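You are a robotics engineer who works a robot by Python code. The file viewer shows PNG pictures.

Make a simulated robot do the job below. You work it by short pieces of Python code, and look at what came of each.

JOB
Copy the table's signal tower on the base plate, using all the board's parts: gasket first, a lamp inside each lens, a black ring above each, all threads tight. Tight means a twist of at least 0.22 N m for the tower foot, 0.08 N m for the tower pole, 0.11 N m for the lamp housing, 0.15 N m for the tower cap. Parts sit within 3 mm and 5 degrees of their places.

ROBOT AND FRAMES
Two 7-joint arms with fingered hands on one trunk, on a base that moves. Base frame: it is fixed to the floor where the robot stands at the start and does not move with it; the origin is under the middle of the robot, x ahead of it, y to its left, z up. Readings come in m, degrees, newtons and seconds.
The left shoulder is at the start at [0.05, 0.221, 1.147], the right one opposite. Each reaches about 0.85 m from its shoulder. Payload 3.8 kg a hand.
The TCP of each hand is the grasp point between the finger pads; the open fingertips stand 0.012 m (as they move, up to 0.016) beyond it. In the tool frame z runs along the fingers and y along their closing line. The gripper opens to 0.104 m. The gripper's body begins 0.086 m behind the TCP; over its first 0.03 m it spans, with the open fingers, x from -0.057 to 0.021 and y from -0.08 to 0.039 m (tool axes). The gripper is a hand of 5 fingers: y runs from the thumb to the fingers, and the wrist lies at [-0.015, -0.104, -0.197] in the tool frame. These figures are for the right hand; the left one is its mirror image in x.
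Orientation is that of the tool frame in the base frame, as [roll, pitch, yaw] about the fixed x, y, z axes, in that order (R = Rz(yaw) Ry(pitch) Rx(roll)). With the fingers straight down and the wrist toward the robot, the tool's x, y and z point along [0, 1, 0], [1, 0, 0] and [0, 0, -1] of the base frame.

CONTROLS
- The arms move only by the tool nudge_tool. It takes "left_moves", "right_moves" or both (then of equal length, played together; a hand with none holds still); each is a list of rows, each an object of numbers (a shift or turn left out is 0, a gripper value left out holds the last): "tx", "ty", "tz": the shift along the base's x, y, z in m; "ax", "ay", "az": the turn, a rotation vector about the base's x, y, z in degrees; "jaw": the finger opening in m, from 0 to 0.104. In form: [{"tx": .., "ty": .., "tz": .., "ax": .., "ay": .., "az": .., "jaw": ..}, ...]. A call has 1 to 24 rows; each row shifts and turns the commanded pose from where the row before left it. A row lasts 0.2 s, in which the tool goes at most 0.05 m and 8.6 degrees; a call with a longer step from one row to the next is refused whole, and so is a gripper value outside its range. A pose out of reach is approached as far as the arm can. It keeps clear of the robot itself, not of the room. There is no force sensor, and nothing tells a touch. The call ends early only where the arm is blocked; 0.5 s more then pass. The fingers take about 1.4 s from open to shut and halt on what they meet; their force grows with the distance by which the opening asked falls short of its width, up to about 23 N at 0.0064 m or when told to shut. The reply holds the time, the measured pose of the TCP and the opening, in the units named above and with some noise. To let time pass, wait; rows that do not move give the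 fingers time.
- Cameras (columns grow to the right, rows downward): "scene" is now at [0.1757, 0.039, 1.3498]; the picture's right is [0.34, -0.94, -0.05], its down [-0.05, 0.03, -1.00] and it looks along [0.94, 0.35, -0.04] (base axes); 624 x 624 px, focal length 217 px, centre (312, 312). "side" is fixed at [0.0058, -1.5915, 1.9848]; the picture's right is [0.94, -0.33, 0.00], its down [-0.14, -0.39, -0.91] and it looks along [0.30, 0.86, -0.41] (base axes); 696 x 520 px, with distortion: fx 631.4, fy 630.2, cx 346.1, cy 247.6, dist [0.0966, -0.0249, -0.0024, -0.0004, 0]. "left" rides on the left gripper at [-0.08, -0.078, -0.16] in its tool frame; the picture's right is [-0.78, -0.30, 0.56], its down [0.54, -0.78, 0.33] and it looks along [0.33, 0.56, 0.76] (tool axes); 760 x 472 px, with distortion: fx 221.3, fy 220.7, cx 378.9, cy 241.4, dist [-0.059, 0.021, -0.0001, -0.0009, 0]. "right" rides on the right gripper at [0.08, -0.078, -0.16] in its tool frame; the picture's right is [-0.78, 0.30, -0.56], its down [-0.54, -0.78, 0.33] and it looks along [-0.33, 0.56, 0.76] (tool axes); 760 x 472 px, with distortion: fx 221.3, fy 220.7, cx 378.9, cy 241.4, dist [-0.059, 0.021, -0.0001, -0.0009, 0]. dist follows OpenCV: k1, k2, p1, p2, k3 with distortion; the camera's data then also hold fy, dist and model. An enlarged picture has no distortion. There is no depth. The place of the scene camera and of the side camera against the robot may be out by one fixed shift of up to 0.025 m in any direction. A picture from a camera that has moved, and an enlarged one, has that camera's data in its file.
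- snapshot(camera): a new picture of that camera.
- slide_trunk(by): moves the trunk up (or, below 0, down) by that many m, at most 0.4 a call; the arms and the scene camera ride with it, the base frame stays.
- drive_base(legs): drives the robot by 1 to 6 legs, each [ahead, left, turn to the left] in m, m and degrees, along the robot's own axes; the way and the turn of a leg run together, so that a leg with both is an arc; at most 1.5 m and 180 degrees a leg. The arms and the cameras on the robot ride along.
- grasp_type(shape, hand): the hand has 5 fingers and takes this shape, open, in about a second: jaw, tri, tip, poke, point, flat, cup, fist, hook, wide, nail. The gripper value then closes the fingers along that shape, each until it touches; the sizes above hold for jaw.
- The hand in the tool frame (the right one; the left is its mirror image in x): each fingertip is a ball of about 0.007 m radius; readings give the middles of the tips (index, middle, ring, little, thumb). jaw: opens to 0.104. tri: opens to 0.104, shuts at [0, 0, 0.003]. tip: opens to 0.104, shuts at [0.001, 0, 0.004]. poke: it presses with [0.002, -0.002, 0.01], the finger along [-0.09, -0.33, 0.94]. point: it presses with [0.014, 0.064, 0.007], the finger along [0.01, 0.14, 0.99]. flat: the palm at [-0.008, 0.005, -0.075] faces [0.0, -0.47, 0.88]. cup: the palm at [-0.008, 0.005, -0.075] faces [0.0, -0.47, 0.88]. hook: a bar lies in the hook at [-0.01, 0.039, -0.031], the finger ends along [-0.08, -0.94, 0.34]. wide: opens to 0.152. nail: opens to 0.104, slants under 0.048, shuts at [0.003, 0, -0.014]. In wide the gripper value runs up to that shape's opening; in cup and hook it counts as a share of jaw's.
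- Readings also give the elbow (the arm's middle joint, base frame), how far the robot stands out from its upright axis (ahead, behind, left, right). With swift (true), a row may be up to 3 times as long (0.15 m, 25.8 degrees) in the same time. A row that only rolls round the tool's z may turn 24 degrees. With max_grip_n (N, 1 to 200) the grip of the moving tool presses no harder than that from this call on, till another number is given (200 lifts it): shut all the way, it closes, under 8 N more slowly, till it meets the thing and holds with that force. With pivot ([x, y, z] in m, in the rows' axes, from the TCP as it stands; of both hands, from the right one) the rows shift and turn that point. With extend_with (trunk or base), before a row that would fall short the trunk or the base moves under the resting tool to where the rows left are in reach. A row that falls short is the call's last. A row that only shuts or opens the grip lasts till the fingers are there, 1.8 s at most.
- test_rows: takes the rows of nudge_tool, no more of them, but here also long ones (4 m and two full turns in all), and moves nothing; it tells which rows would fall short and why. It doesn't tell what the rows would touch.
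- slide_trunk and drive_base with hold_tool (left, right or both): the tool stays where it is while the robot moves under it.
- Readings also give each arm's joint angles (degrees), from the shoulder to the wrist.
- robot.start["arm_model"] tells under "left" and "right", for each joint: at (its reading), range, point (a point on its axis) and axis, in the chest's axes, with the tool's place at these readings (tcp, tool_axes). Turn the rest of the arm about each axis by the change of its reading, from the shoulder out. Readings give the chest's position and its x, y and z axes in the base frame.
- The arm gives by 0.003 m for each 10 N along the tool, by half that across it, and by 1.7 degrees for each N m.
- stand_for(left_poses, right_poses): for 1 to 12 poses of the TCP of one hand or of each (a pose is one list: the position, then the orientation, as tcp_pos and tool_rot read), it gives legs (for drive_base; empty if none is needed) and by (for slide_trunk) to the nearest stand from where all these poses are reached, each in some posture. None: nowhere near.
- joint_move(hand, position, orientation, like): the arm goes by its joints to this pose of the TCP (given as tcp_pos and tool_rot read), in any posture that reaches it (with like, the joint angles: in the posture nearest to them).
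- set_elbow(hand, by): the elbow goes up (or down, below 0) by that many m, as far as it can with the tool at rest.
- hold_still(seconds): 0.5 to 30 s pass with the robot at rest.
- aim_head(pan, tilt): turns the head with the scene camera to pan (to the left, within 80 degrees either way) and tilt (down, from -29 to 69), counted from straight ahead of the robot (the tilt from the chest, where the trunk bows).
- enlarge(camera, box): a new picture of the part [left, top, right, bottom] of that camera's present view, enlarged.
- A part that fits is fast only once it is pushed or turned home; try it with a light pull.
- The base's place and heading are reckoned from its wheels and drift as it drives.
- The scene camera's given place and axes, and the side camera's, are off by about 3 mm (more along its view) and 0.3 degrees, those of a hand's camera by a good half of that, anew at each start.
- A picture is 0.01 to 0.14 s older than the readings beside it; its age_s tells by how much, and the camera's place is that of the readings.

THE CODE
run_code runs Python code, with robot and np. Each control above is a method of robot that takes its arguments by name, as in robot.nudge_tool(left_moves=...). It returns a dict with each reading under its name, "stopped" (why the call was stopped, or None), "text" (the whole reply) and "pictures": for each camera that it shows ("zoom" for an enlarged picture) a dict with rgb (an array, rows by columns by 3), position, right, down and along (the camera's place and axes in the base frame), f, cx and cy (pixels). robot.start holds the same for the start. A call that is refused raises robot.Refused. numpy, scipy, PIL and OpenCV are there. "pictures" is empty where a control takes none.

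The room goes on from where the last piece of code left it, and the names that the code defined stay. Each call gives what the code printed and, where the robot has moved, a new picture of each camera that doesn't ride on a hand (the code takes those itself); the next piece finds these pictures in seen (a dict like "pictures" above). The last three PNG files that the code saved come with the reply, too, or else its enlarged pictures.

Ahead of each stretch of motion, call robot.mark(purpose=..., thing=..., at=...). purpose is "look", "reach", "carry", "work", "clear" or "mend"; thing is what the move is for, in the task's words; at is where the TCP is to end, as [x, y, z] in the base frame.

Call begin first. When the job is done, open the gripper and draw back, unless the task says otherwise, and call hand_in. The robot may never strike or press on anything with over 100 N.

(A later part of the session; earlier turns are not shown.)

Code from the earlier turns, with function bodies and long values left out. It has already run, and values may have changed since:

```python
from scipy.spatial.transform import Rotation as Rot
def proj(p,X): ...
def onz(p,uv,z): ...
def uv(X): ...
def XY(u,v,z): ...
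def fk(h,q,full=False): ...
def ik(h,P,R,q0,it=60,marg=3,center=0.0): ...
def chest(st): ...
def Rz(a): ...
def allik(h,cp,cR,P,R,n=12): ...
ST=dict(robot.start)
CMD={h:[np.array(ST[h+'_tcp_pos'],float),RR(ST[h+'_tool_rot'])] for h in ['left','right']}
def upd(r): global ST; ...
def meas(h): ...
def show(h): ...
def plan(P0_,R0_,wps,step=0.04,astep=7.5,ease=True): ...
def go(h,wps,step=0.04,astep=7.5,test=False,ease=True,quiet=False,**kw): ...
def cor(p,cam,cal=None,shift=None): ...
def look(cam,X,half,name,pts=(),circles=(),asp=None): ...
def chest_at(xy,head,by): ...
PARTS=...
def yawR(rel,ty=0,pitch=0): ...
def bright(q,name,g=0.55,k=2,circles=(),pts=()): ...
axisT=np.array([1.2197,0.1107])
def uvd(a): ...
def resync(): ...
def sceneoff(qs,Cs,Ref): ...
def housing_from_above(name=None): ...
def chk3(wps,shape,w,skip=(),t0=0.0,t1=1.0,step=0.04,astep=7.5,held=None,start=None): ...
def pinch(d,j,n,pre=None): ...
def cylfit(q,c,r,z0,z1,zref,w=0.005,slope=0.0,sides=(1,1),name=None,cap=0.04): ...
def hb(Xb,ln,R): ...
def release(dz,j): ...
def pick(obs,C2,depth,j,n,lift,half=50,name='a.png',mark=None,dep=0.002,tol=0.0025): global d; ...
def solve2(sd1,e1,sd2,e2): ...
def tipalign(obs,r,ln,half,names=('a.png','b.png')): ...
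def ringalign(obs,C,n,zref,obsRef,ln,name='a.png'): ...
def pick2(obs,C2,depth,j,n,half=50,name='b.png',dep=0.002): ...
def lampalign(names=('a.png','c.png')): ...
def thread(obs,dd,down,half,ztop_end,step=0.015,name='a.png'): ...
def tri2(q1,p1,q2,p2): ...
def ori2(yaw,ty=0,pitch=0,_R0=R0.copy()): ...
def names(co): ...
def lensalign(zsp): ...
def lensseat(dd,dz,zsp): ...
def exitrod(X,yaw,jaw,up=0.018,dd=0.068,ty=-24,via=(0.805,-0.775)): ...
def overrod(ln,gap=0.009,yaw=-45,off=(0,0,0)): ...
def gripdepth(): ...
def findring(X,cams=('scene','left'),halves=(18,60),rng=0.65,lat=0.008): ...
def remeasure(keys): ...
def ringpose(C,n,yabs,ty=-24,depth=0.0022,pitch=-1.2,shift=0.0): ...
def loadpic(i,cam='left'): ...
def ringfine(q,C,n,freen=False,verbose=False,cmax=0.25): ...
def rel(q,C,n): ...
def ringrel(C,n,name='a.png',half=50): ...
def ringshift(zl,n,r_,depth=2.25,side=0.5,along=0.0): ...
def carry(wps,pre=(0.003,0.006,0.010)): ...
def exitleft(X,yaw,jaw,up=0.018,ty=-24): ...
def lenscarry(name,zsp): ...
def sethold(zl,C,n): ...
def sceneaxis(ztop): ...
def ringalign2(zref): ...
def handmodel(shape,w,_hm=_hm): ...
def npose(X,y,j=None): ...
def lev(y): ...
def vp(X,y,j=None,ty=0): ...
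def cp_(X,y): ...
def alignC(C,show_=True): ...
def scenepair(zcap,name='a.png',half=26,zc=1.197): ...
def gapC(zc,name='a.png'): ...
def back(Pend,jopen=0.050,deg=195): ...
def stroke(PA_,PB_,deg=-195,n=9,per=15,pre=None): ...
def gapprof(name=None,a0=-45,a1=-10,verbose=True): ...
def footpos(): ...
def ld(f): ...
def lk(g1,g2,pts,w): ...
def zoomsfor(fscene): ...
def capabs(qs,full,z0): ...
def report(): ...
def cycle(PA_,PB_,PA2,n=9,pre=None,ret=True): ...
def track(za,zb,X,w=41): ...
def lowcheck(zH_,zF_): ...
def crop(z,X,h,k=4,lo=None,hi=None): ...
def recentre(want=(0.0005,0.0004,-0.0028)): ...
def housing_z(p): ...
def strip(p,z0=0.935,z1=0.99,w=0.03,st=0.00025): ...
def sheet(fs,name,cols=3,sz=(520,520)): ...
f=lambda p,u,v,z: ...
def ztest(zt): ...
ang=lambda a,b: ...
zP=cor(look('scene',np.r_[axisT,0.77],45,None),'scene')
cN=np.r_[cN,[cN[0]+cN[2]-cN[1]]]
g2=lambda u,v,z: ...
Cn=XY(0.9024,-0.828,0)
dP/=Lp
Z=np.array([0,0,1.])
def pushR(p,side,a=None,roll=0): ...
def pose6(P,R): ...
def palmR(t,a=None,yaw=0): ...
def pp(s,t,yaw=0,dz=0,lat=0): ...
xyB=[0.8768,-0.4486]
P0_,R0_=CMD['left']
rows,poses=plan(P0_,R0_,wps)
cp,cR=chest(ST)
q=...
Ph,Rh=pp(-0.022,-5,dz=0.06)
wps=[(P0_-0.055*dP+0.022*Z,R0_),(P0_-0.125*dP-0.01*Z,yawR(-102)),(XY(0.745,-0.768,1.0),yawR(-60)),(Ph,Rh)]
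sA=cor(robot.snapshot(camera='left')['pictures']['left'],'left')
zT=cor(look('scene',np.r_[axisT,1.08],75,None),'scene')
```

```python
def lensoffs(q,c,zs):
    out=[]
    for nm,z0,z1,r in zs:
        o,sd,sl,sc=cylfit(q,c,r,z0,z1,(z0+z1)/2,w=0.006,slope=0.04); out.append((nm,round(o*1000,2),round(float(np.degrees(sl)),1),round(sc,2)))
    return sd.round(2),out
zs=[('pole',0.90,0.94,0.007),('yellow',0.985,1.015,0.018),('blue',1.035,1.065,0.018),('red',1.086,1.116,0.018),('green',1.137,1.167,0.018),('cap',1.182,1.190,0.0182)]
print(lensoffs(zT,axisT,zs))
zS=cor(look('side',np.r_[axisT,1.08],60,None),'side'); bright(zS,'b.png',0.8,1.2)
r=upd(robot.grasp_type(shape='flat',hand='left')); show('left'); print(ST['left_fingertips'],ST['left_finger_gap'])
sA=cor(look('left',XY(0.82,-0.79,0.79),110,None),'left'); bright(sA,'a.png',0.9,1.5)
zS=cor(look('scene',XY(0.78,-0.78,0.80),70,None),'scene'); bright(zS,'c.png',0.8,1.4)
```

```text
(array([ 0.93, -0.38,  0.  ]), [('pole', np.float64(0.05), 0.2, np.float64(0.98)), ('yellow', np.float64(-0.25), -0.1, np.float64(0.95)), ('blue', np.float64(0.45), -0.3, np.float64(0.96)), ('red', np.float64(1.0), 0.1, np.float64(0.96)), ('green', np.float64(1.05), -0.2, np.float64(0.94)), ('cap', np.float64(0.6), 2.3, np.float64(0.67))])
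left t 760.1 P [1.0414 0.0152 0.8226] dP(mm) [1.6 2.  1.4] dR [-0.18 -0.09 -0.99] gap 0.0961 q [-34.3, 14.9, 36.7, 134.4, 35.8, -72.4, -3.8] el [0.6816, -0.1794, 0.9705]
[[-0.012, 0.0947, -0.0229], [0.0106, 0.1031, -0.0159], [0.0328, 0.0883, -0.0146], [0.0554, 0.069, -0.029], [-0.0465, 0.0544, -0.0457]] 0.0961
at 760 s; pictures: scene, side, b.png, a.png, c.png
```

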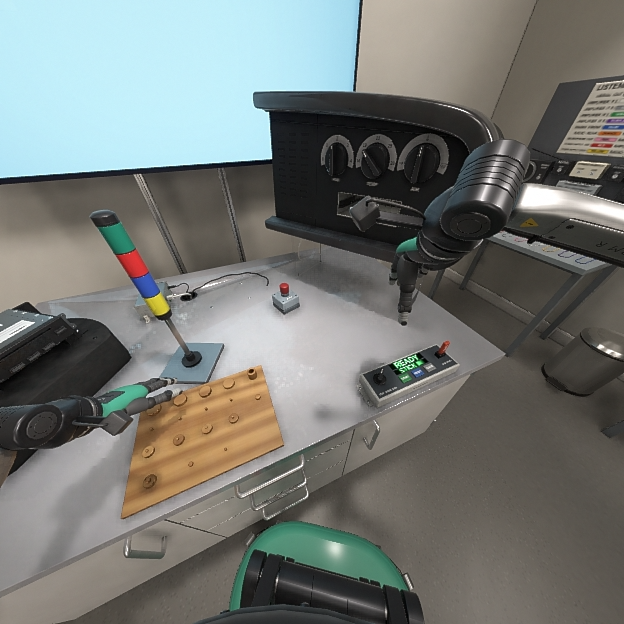

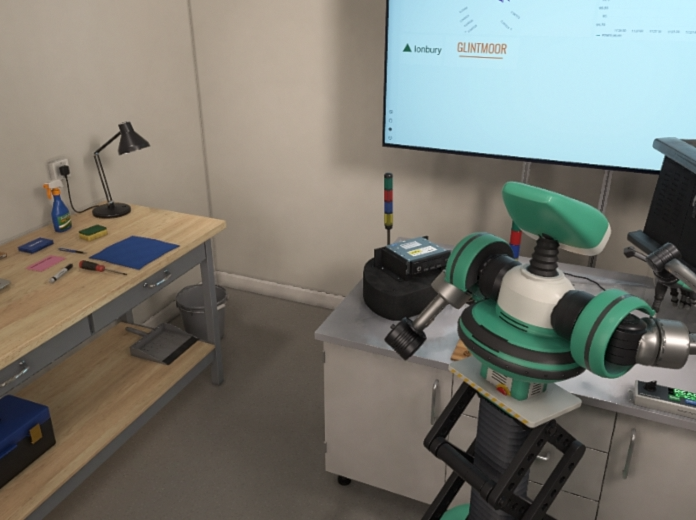

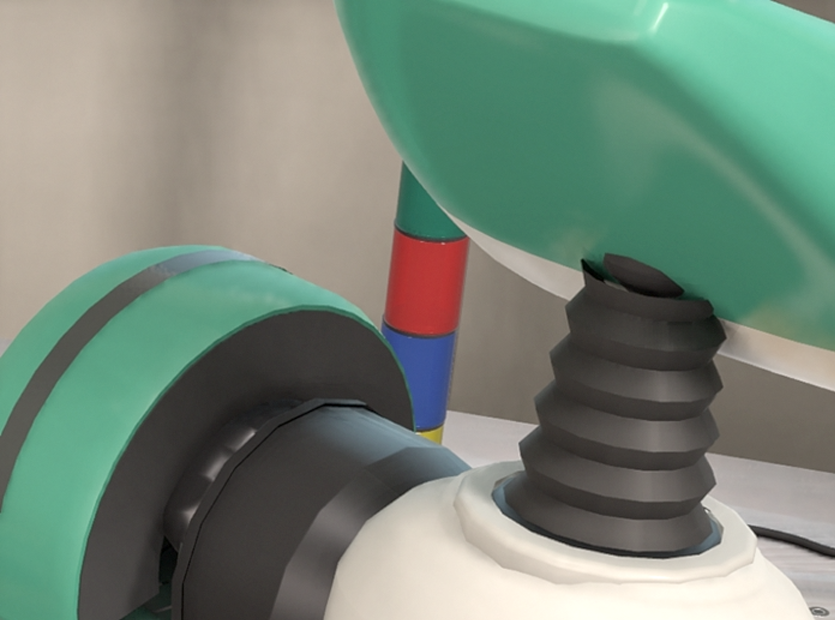

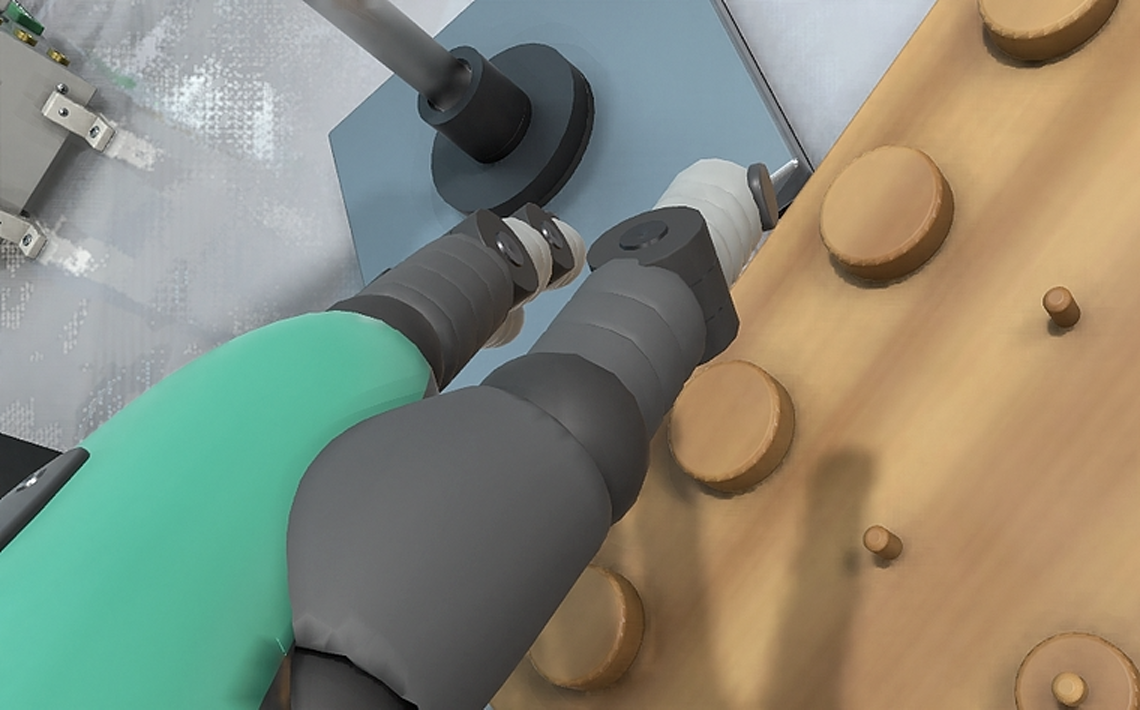

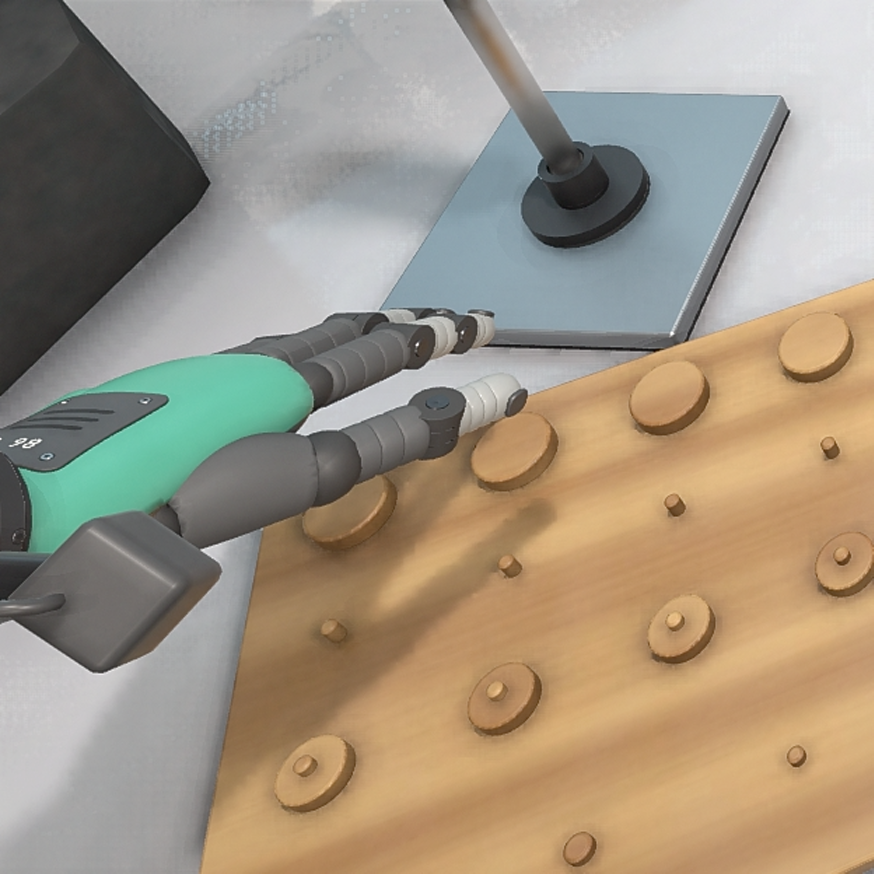

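```python
zz=np.arange(0.755,0.776,0.0002); print('plate bottom z',zz[np.argmin([np.linalg.norm(proj(zP,np.r_[cN[0][:2],z])*1.4-[104,641]) for z in zz])])
TF=np.array(ST['left_fingertips']); mid2=(TF[0]+TF[1])/2
def R2(t,roll=9,a=-23.0):
    R=palmR(t,a=a); R=Rot.from_rotvec(np.radians(roll)*uvd(a)).as_matrix()@R
    w=R@(TF[1]-TF[0]); want=np.cross(Z,uvd(a)); y=np.degrees(np.arctan2(want[1],want[0])-np.arctan2(w[1],w[0]))
    return Rz((y+180)%360-180)@R
def p2(s,t,dz=0,lat=0,a=-23.0,roll=9):
    R=R2(t,roll,a); X=Cn+(s-0.0757)*dP+lat*np.cross(Z,dP); P=X-R@mid2; P[2]=0.7708+dz-(R@TF[1])[2]; return (P,R)
for t in (-8,0,5):
    P,R=p2(0,t); print(t,[(uv(P+R@x)).round(4).tolist() for x in TF],'wrist',uv(P+R@np.array([0.015,-0.104,-0.197])).round(3))
resync()
wps=[p2(-0.016,-8,dz=0.022),p2(-0.006,-8,dz=0.002),p2(0.0,-8),p2(0.12,-4),p2(0.27,2)]
print(go('left',wps,test=True))
for by,ss in ((0.045,(0,0.12,0.24,0.27,0.30)),(-0.06,(0.24,0.3,0.41)),(-0.09,(0.24,0.3,0.41))):
    cp,cR=chest(ST) if by==0.045 else chest_at(xyB,15.2,by)
    for s in ss:
        P,R=p2(s,min(-8+s*40,4)); o=allik('left',cp,cR,P,R,n=6)
        if o: b=max(o,key=lambda x:x[1]); print(by,s,b[0].round(0),'mg',round(b[1]),'elbow',uv(b[2]).round(2))
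        else: print(by,s,'none')
```

```text
plate bottom z 0.763999999999999
-8 [[0.8272, -0.8115, 0.7753], [0.8368, -0.7887, 0.7708], [0.8243, -0.7656, 0.775], [0.8092, -0.7443, 0.7953], [0.7868, -0.8461, 0.7977]] wrist [ 0.655 -0.799  0.977]
0 [[0.8272, -0.8116, 0.7742], [0.8369, -0.7887, 0.7708], [0.8234, -0.7657, 0.773], [0.8052, -0.7446, 0.7907], [0.7848, -0.8469, 0.7913]] wrist [ 0.629 -0.801  0.95 ]
5 [[0.8271, -0.8116, 0.7734], [0.8369, -0.7886, 0.7708], [0.823, -0.7658, 0.7717], [0.8032, -0.7448, 0.7878], [0.7838, -0.8473, 0.787]] wrist [ 0.614 -0.802  0.932]
12 every row is in reach
True
0.045 0 [ 28.  91. -69. 127.  23. -59.  91.] mg 17 elbow [ 0.58 -0.55  1.18]
0.045 0.12 [ -2.  19.  11. 106.  -1. -73.  22.] mg 38 elbow [ 0.46 -0.7   0.92]
0.045 0.24 [ 59.  58. -83.  78.  30. -53.  74.] mg 62 elbow [ 0.66 -0.67  1.1 ]
0.045 0.27 [ 28.  31. -14.  70.   3. -59.  37.] mg 54 elbow [ 0.59 -0.73  0.98]
0.045 0.3 [ 33.  18.   2.  59. -10. -54.  25.] mg 41 elbow [ 0.59 -0.8   0.97]
-0.06 0.24 [ 37.  65. -32. 102.  29. -74.  57.] mg 41 elbow [ 0.65 -0.63  0.96]
-0.06 0.3 [ 70.  64. -70.  88.  35. -64.  63.] mg 51 elbow [ 0.69 -0.67  1.  ]
-0.06 0.41 [ 64.  25. -14.  46.   2. -61.  24.] mg 44 elbow [ 0.69 -0.83  0.93]
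-0.09 0.24 [-31. 115.  21. 108.  51. -54.  84.] mg 32 elbow [ 0.69 -0.66  1.12]
-0.09 0.3 [ 39.  17.  11.  94.  -7. -82.  12.] mg 33 elbow [ 0.61 -0.81  0.8 ]
-0.09 0.41 [ 65.  32. -22.  57.  11. -68.  28.] mg 47 elbow [ 0.71 -0.8   0.9 ]
at 760 s; pictures: scene, side
```

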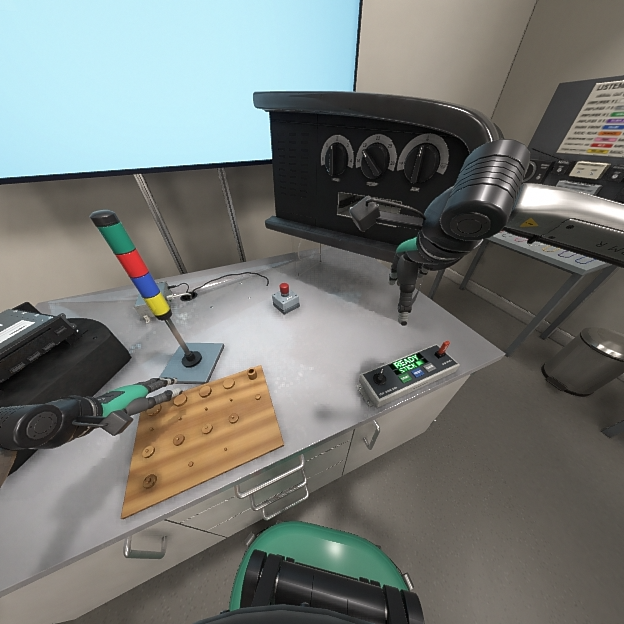

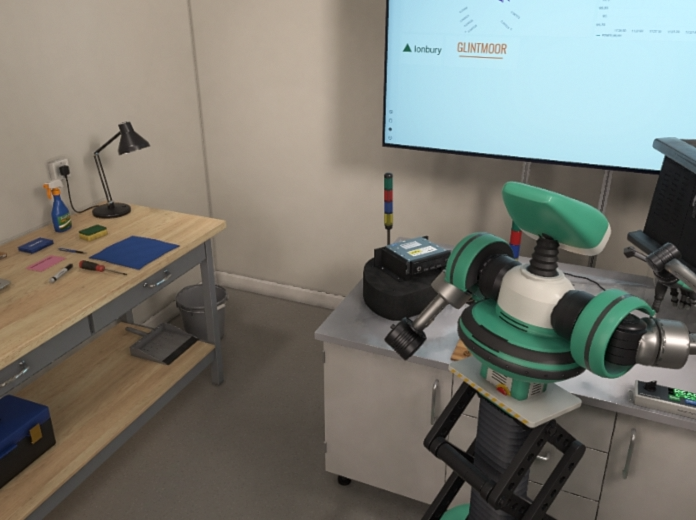

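```python
def p2(s,t,dz=0,lat=0,a=-23.0,roll=12):
    R=R2(t,roll,a); X=Cn+(s-0.0757)*dP+lat*np.cross(Z,dP); P=X-R@mid2; P[2]=0.7708+dz-(R@TF[1])[2]; return (P,R)
wps=[p2(-0.016,-8,dz=0.022),p2(-0.005,-8,dz=0.002)]
robot.mark(purpose='reach',thing='base plate',at=[float(v) for v in wps[-1][0]])
go('left',wps,step=0.025)
def tipsW(): P,R=meas('left'); return np.array([P+R@x for x in np.array(ST['left_fingertips'])])
def seepush(X,n1='a.png',n2='b.png'):
    TW=tipsW(); print('tips',[uv(x).round(4).tolist() for x in TW[[0,1,2,4]]])
    zs=cor(look('scene',X,40,None),'scene'); bright(zs,n1,0.8,1.4,pts=list(TW[:3]))
    zl=cor(look('left',X,75,None),'left'); bright(zl,n2,0.8,1.3,pts=list(TW[:3])); return zs,zl
zs_,zl_=seepush(XY(0.85,-0.81,0.775))
```

```text
left t 761.6 P [1.0712 0.0086 0.7692] dP(mm) [ 0.1 -0.3 -0. ] dR [-0.34  0.09 -0.49] gap 0.0961 q [-23.2, 11.3, 17.7, 127.4, -1.2, -78.2, 16.3] el [0.7355, -0.1923, 0.9389]
tips [[0.8238, -0.8117, 0.7761], [0.836, -0.7887, 0.7748], [0.8258, -0.7669, 0.7808], [0.7834, -0.8413, 0.7985]]
at 762 s; pictures: scene, side, a.png, b.png
```

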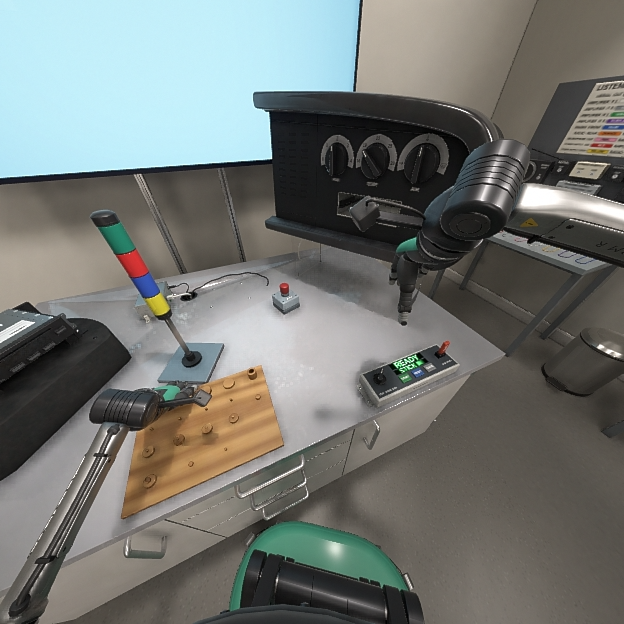

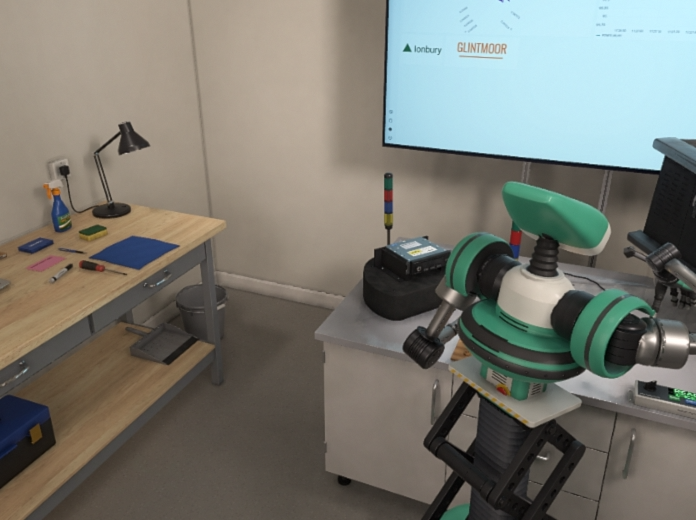

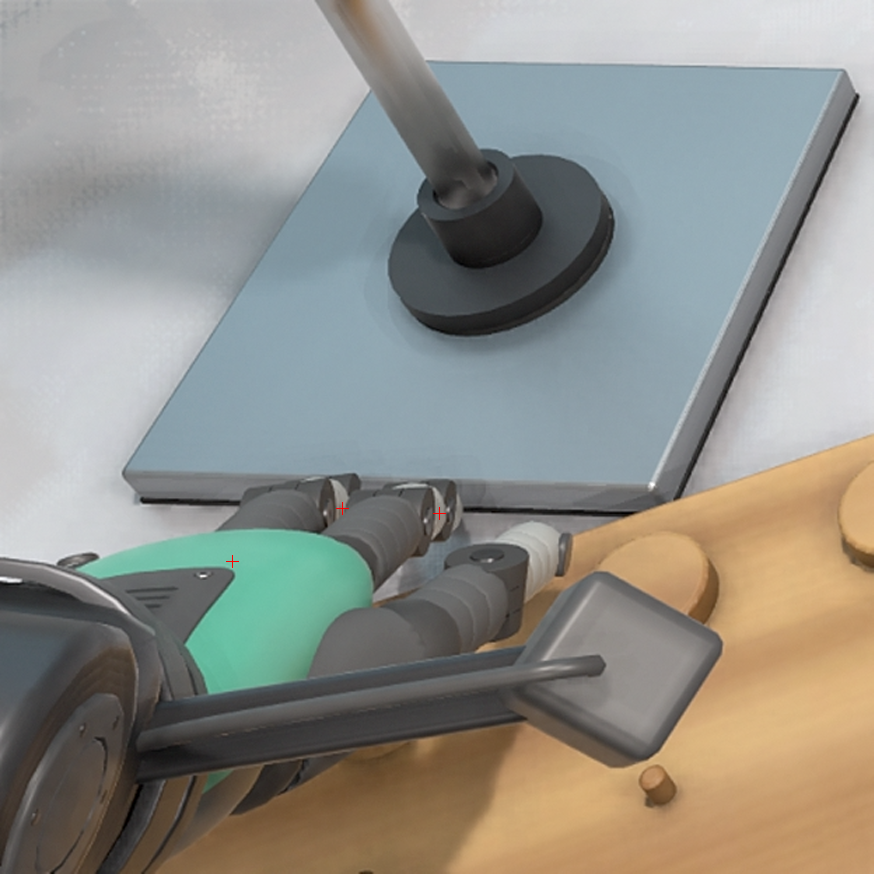

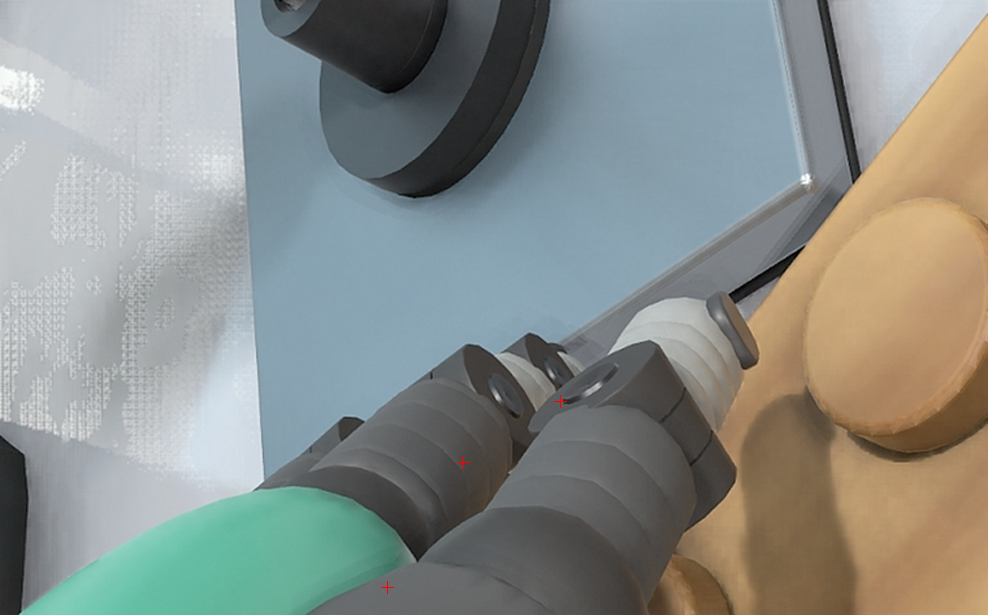

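```python
TF=np.array(ST['left_fingertips']); mid2=(TF[0]+TF[1])/2; print(TF.tolist())
def p2(s,t,dz=0,lat=0,a=-23.0,roll=11):
    R=R2(t,roll,a); X=Cn+(s-0.0757)*dP+lat*np.cross(Z,dP); P=X-R@mid2; P[2]=0.7705+dz-(R@TF[1])[2]; return (P,R)
P,R=p2(-0.002,-8); print([(uv(P+R@x)).round(4).tolist() for x in TF],(P-CMD['left'][0]).round(4),np.degrees(Rot.from_matrix(R@CMD['left'][1].T).as_rotvec()).round(1))
robot.mark(purpose='work',thing='base plate',at=[float(v) for v in p2(0.402,2)[0]])
go('left',[p2(-0.002,-8),p2(0.06,-5)],step=0.008,max_grip_n=200)
zs_,zl_=seepush(XY(0.92,-0.835,0.775))
```

```text
[[-0.0126, 0.0963, -0.0238], [0.0109, 0.1066, -0.019], [0.0322, 0.094, -0.0189], [0.055, 0.076, -0.0363], [-0.0412, 0.0557, -0.0471]]
[[0.8251, -0.8114, 0.7721], [0.8353, -0.7874, 0.7705], [0.8233, -0.7665, 0.7762], [0.8084, -0.7474, 0.7999], [0.7872, -0.8439, 0.7948]] [ 0.0056 -0.006  -0.0047] [-0.7 -0.7  4.3]
left t 764.3 P [1.1298 0.0283 0.7562] dP(mm) [-3.1 -2.1 -2.8] dR [-0.93  0.73  0.06] gap 0.0 q [-11.6, 14.7, 12.0, 116.1, -5.3, -78.5, 24.5] el [0.7833, -0.1639, 0.9256]
tips [[0.8796, -0.8338, 0.7664], [0.8888, -0.8106, 0.7656], [0.8783, -0.7881, 0.772], [0.8409, -0.8658, 0.7885]]
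at 764 s; pictures: scene, side, a.png, b.png
```

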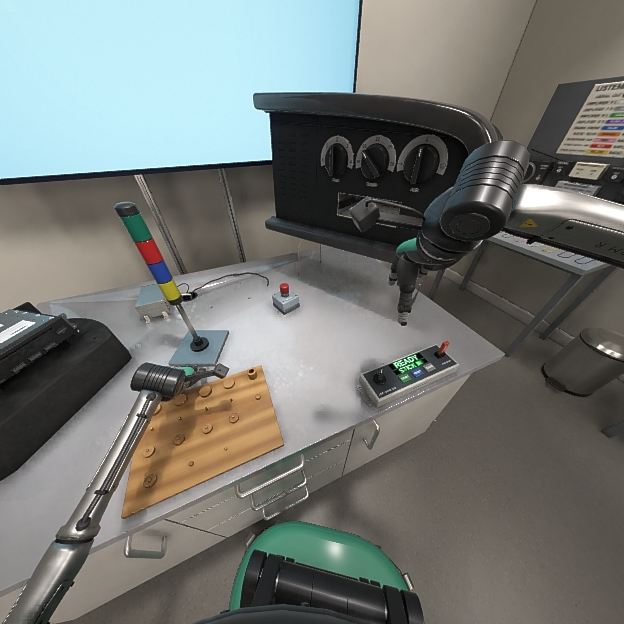

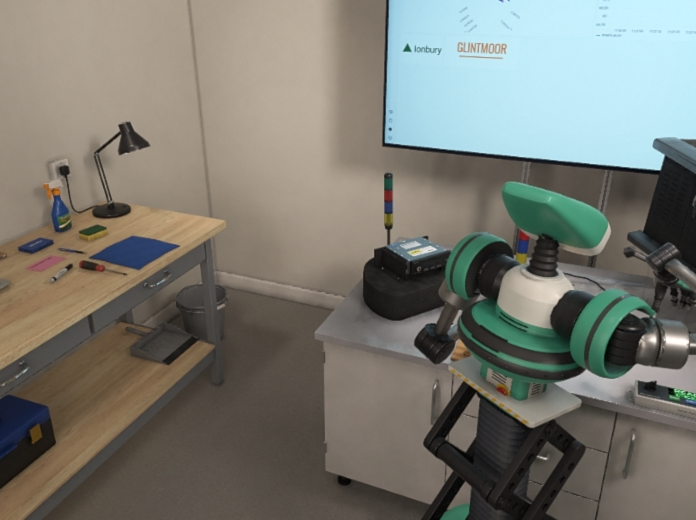

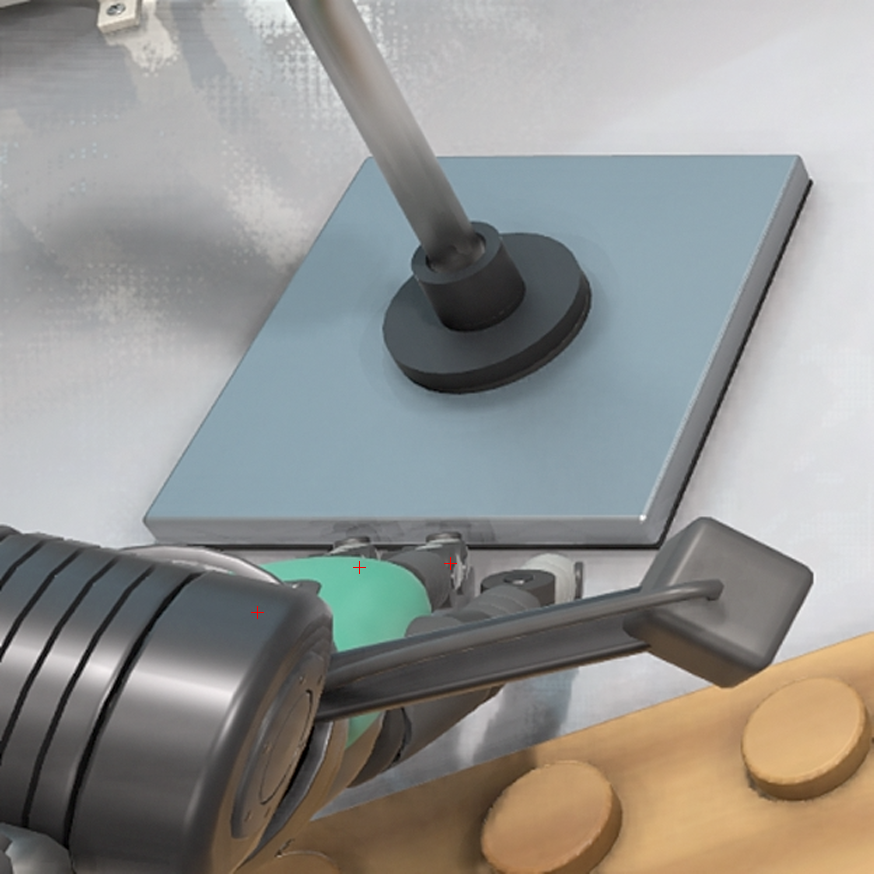

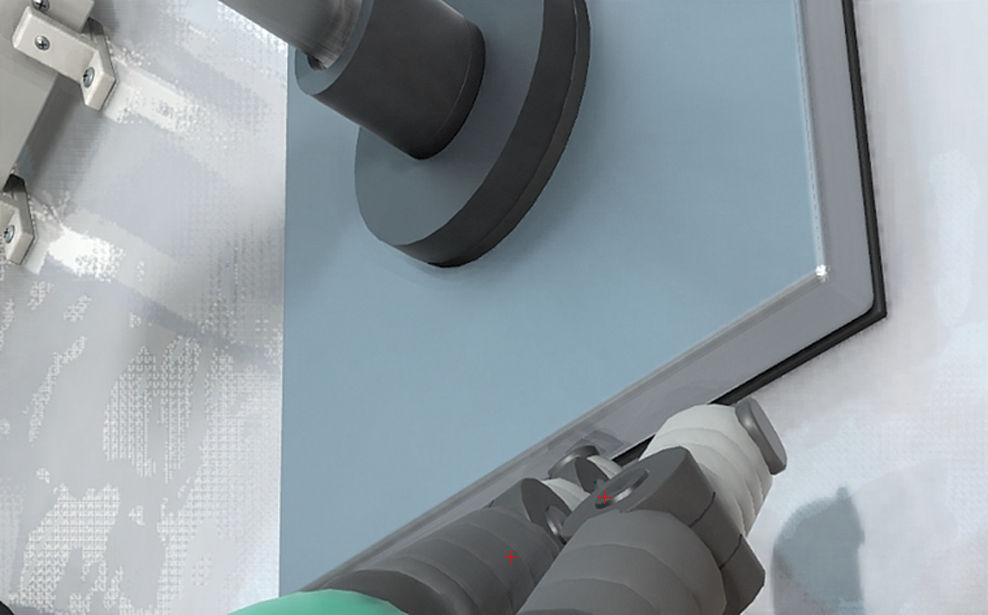

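```python
f=lambda p,u,v,z:onz(p,(u/1.4,v/1.4),z)
def platefrom(q,pts):
    c=np.array([f(q,*w,0.7755) for w in pts]); cc=(c[0]+c[2])/2; print('centre',uv(cc).round(4),'normal',ang(c[1],c[2]),ang(c[0],c[1])+90,'s',round((cc-Cn)@dP,4),'lat',round((cc-Cn)@np.cross(Z,dP),4)); return cc
cc=platefrom(zs_,[(145,520),(642,518),(800,156)])
wps=[p2(0.075,-5,dz=0.003,a=-22.5),p2(0.17,-2,dz=0.003,a=-21),p2(0.265,1,dz=0.003,a=-20)]
go('left',wps,step=0.016)
zs_,zl_=seepush(Cn+0.265*dP+0.775*Z); print(uv(np.array(ST['left_elbow'])))
```

```text
centre [ 0.9559 -0.8503  0.7755] normal -23.8 -23.200000000000003 s 0.0579 lat -0.001
left t 767.9 P [1.3175 0.1158 0.7491] dP(mm) [-4.7 -2.2 -1.8] dR [ 0.05  0.22 -0.02] gap 0.0961 q [28.0, 15.3, 2.7, 68.9, -15.1, -64.8, 30.0] el [0.9687, -0.1183, 0.9564]
tips [[1.0686, -0.9079, 0.7725], [1.0764, -0.8844, 0.7701], [1.0651, -0.8632, 0.7767], [1.0301, -0.9429, 0.7882]]
[ 0.5644 -0.7961  0.9564]
at 768 s; pictures: scene, side, a.png, b.png
```

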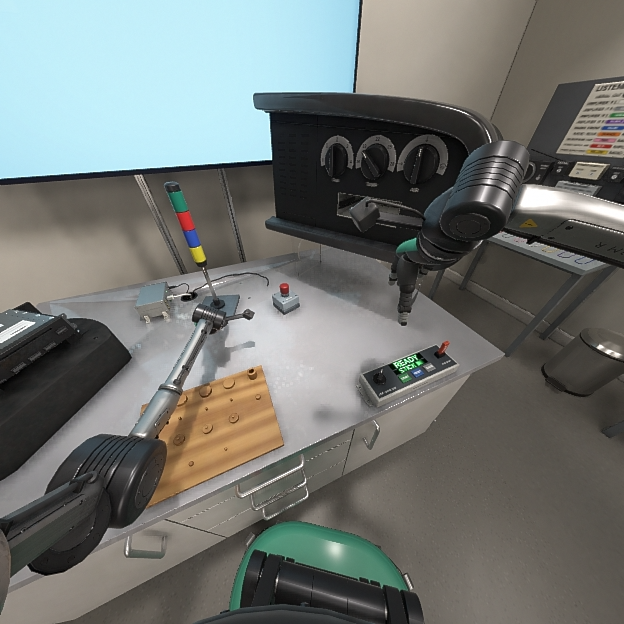

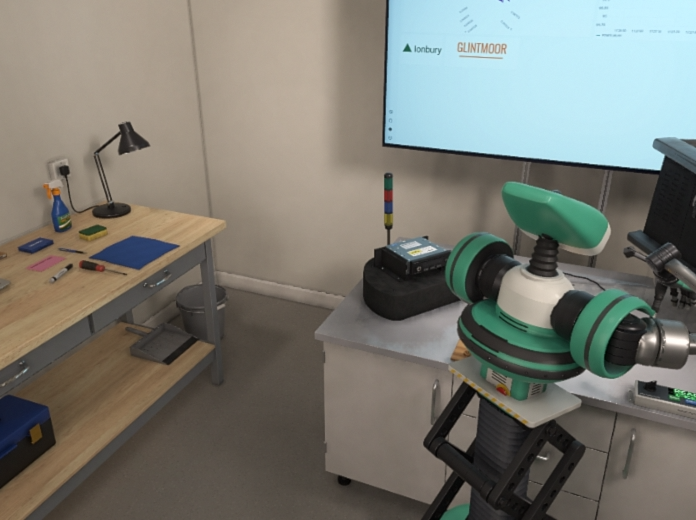

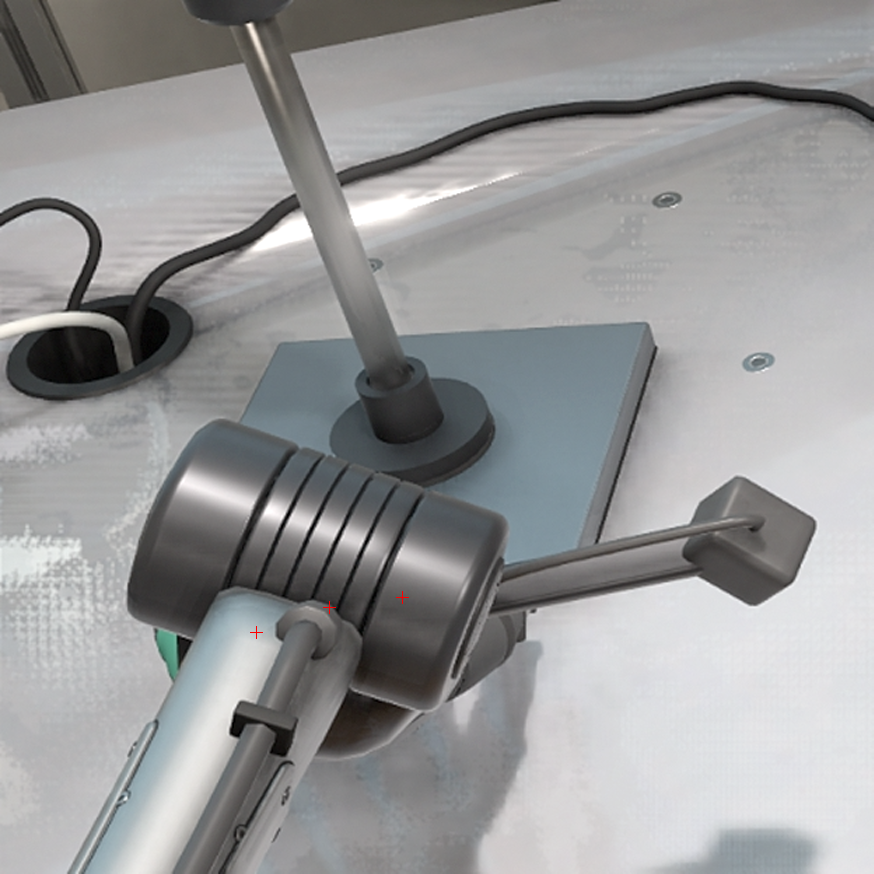

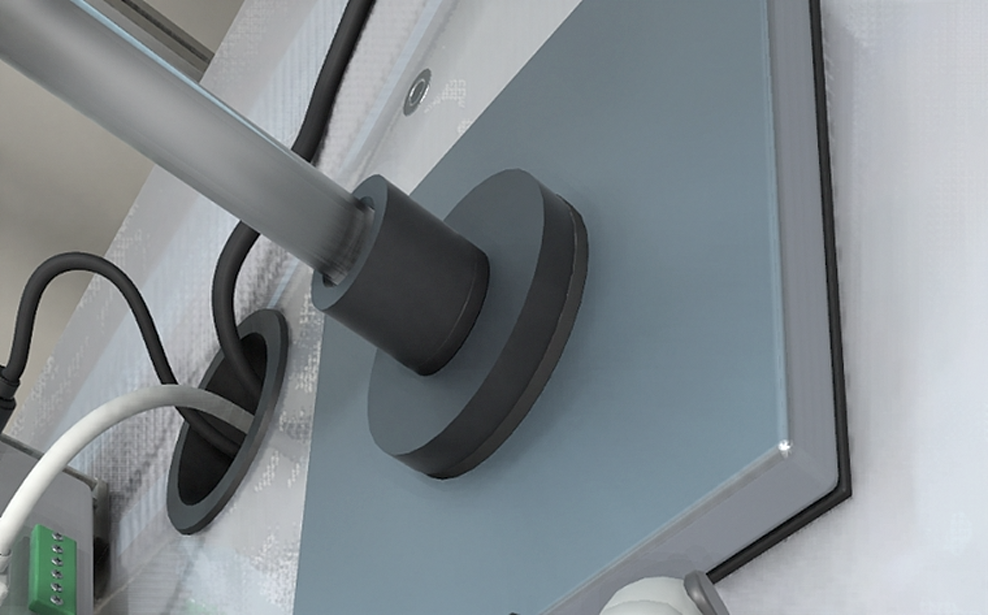

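```python
a_,b_=f(zs_,280,343,0.7755),f(zs_,649,323,0.7755); nn=np.cross(b_-a_,Z); nn/=np.linalg.norm(nn); nn*=np.sign(nn@dP); cc=(a_+b_)/2-0.0687*nn
print('centre',uv(cc).round(4),'normal',ang(a_,b_)+90,'s',round((cc-Cn)@dP,4),'lat',round((cc-Cn)@np.cross(Z,dP),4),np.linalg.norm(a_-b_))
print(ST['trunk travel left (down, up)'],ST['chest position'])
q_=np.array(ST['left_joint angles'])
for by in (-0.01,-0.035,-0.06):
    q=q_.copy(); print('by',by)
    for b in np.linspace(0.045,by,4):
        cp,cR=chest_at(xyB,15.2,b); P,R=p2(0.265,1,dz=0.003,a=-20); q,e=ik('left',cR.T@(P-cp),cR.T@R,q)
    print('  after slide',q.round(0),uv(cp+cR@fk('left',q,True)[2][3]).round(2))
    for s,t in ((0.33,4),(0.38,6),(0.405,7)):
        P,R=p2(s,t,dz=0.003,a=-18); q,e=ik('left',cR.T@(P-cp),cR.T@R,q); print('  ',s,q.round(0),round(e,4),uv(cp+cR@fk('left',q,True)[2][3]).round(2))
print(robot.test_rows(left_moves=plan(*CMD['left'],[p2(0.405,7,dz=0.003,a=-18)],0.016)[0])['text'][:700])
```

```text
centre [ 1.1472 -0.9199  0.7755] normal -19.0 s 0.2614 lat 0.0047 0.1388797948959086
[-0.276, 0.18] [0.8735, -0.4518, 1.2039]
by -0.01
  after slide [ 30.  16.   4.  83. -12. -76.  25.] [ 0.58 -0.79  0.89]
   0.33 [ 44.  15.   0.  61. -18. -66.  31.] 0.0 [ 0.62 -0.83  0.92]
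   0.38 [ 60.  14.  -3.  34. -22. -54.  36.] 0.0001 [ 0.66 -0.86  0.98]
   0.405 [ 80.  13.   3.   5. -41. -38.  47.] 0.075 [ 0.69 -0.88  1.07]
by -0.035
  after slide [ 31.  17.   5.  89. -11. -81.  24.] [ 0.58 -0.79  0.86]
   0.33 [ 44.  16.   1.  69. -16. -72.  29.] 0.0 [ 0.63 -0.83  0.89]
   0.38 [ 57.  15.  -2.  48. -19. -62.  32.] 0.0 [ 0.66 -0.85  0.93]
   0.405 [ 66.  15.  -4.  31. -22. -54.  36.] 0.0 [ 0.68 -0.87  0.97]
by -0.06
  after slide [ 33.  18.   6.  94. -10. -86.  22.] [ 0.59 -0.79  0.83]
   0.33 [ 45.  17.   2.  75. -15. -77.  27.] 0.0001 [ 0.63 -0.82  0.86]
   0.38 [ 56.  16.  -1.  58. -17. -68.  29.] 0.0002 [ 0.66 -0.85  0.89]
   0.405 [ 63.  16.  -3.  45. -19. -62.  32.] 0.0001 [ 0.68 -0.86  0.92]
left hand would fall short: row 7, 8, 9, 10, 11 (row 7: the arm is stretched; short by 0.006 m and 0.0 degrees; the last pose is in reach with the trunk moved by -0.15 m; with extend_with the robot looks for a place from which the rows are in reach)
left fingertips at the last pose, as now bent (base frame): [[1.523, 0.243, 0.773], [1.51, 0.264, 0.771], [1.487, 0.269, 0.776], [1.458, 0.264, 0.794], [1.523, 0.19, 0.784]]
at 768 s; pictures: scene, side
```

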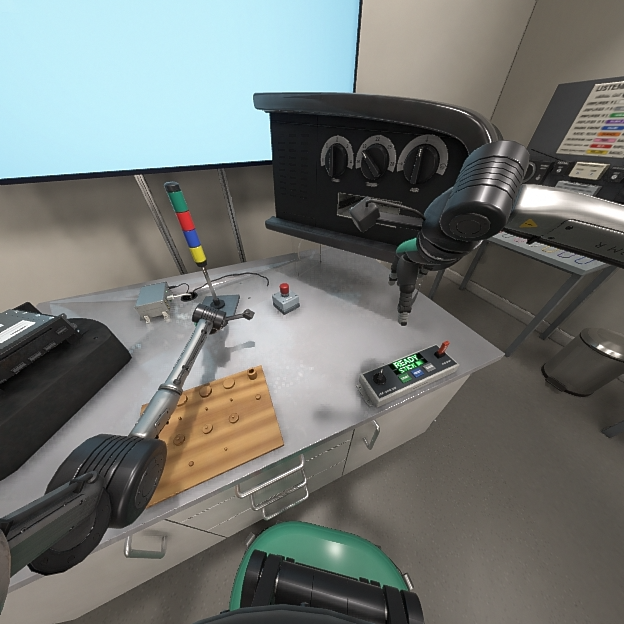

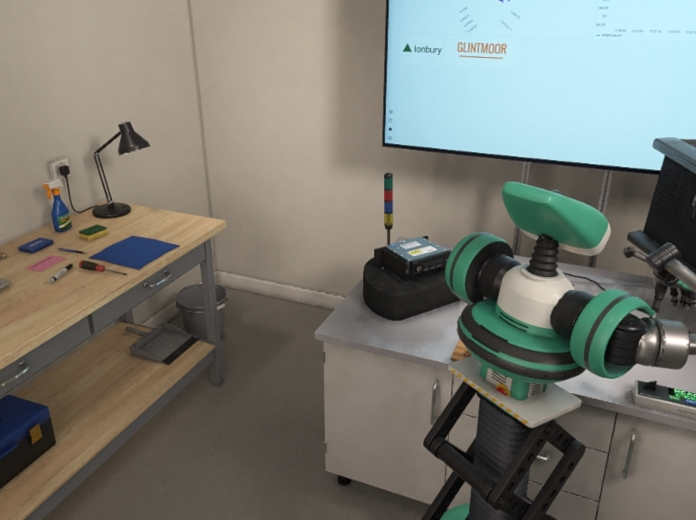

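```python
r=upd(robot.set_elbow(hand='left',by=0.11)); show('left'); print(uv(np.array(ST['left_elbow'])))
assert ST['left_elbow'][2]>1.02
r=upd(robot.slide_trunk(by=-0.11,hold_tool='both')); show('left'); show('right'); print(uv(np.array(ST['left_elbow'])),ST['chest position'],ST['trunk travel left (down, up)'])
zs_,zl_=seepush(Cn+0.265*dP+0.775*Z)
```

```text
left t 769.9 P [1.3187 0.1148 0.7509] dP(mm) [-3.5 -3.2 -0. ] dR [ 0.51 -0.15 -0.03] gap 0.0961 q [51.1, 48.4, -65.9, 69.3, 24.6, -61.8, 68.8] el [0.9633, 0.0072, 1.063]
[ 0.6536 -0.7076  1.063 ]
left t 772.4 P [1.319  0.115  0.7512] dP(mm) [-3.2 -3.   0.3] dR [ 0.17 -0.26  0.01] gap 0.0 q [59.8, 63.6, -59.0, 94.2, 32.2, -76.2, 66.5] el [0.9436, 0.0564, 0.9919]
right t 772.4 P [ 1.3723 -0.3979  1.0572] dP(mm) [-1.7 -0.4  2. ] dR [ 0.12 -0.07  0.  ] gap 0.1036 q [106.7, 38.4, -64.4, 115.7, -111.4, 103.9, -111.2] el [1.2854, -0.7365, 1.1168]
[ 0.6768 -0.66    0.9919] [0.9087, -0.4422, 1.0925] [-0.166, 0.29]
tips [[1.0685, -0.909, 0.7744], [1.0763, -0.8839, 0.7737], [1.0653, -0.8647, 0.7793], [1.0303, -0.9443, 0.7909]]
at 772 s; pictures: scene, side, a.png, b.png
```

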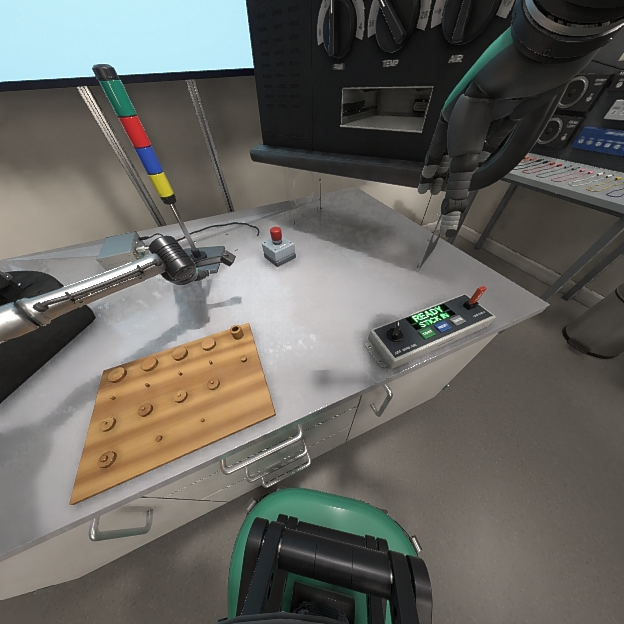

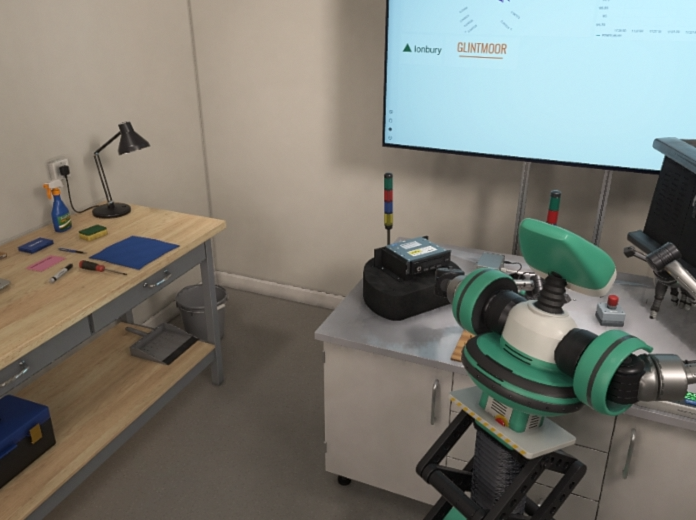

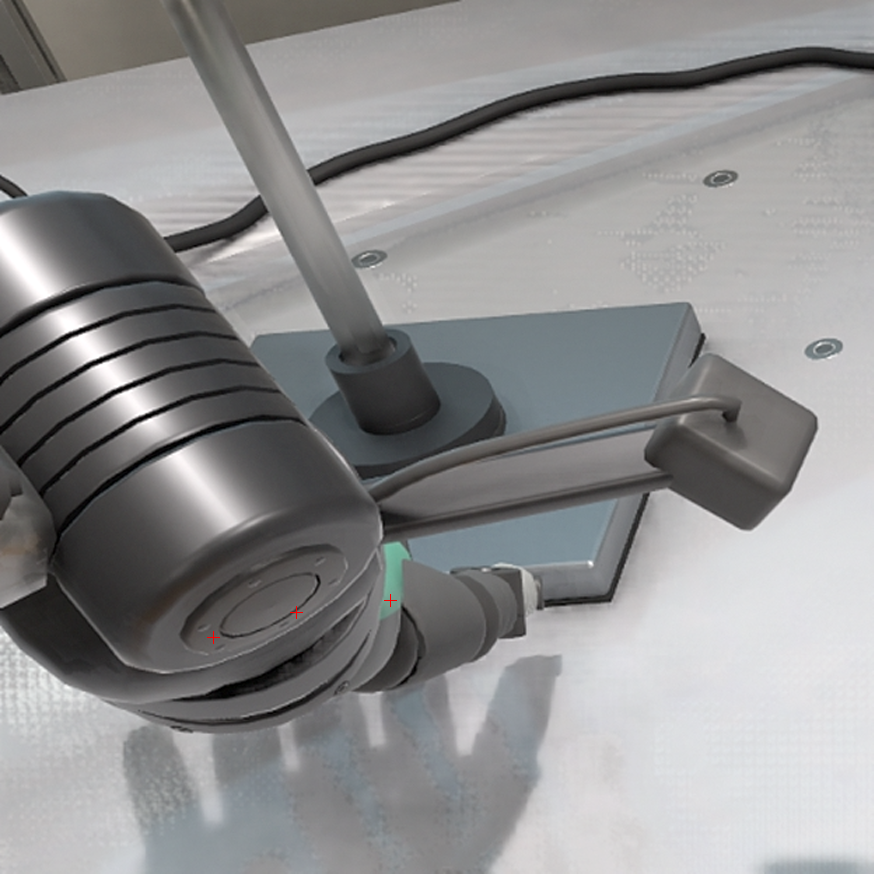

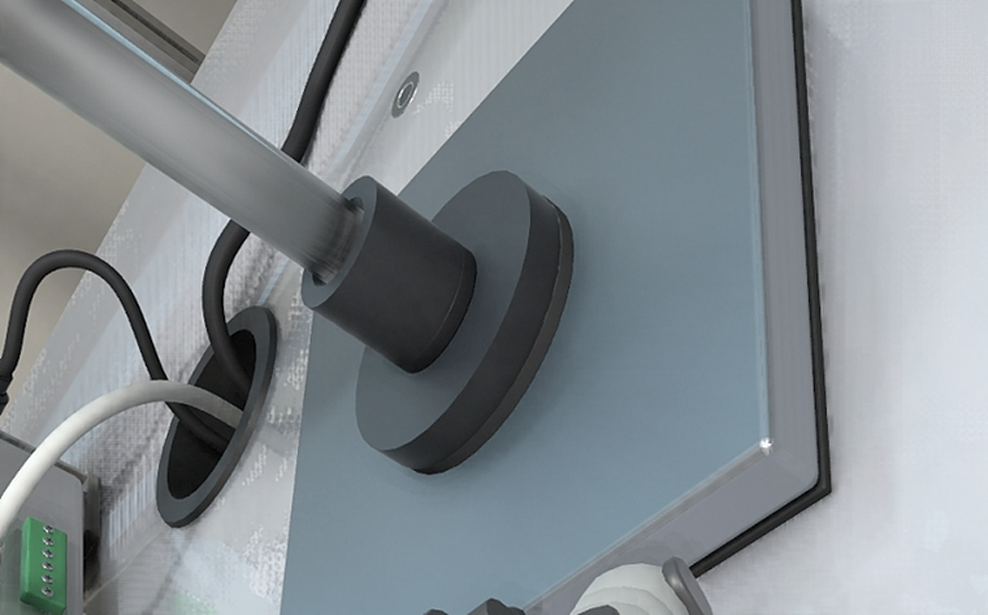

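```python
wps=[p2(0.269,1,dz=0.0,a=-20),p2(0.34,3,dz=0.0,a=-20,lat=-0.001),p2(0.407,5,dz=0.0,a=-20,lat=-0.002)]
assert go('left',wps,step=0.015,test=True)
go('left',wps,step=0.015)
zs_,zl_=seepush(Cn+0.40*dP+0.775*Z); print(uv(np.array(ST['left_elbow'])))
```

```text
11 every row is in reach
left t 775.1 P [1.4471 0.1804 0.7409] dP(mm) [-4.6  0.3  0.2] dR [ 0.19 -0.4   1.07] gap 0.0 q [74.6, 34.7, -59.1, 43.2, 24.8, -60.3, 50.9] el [1.0788, -0.0175, 0.9803]
tips [[1.1999, -0.9573, 0.7694], [1.2116, -0.934, 0.7725], [1.1964, -0.9146, 0.7742], [1.1628, -0.9942, 0.7844]]
[ 0.7131 -0.8097  0.9803]
at 775 s; pictures: scene, side, a.png, b.png
```

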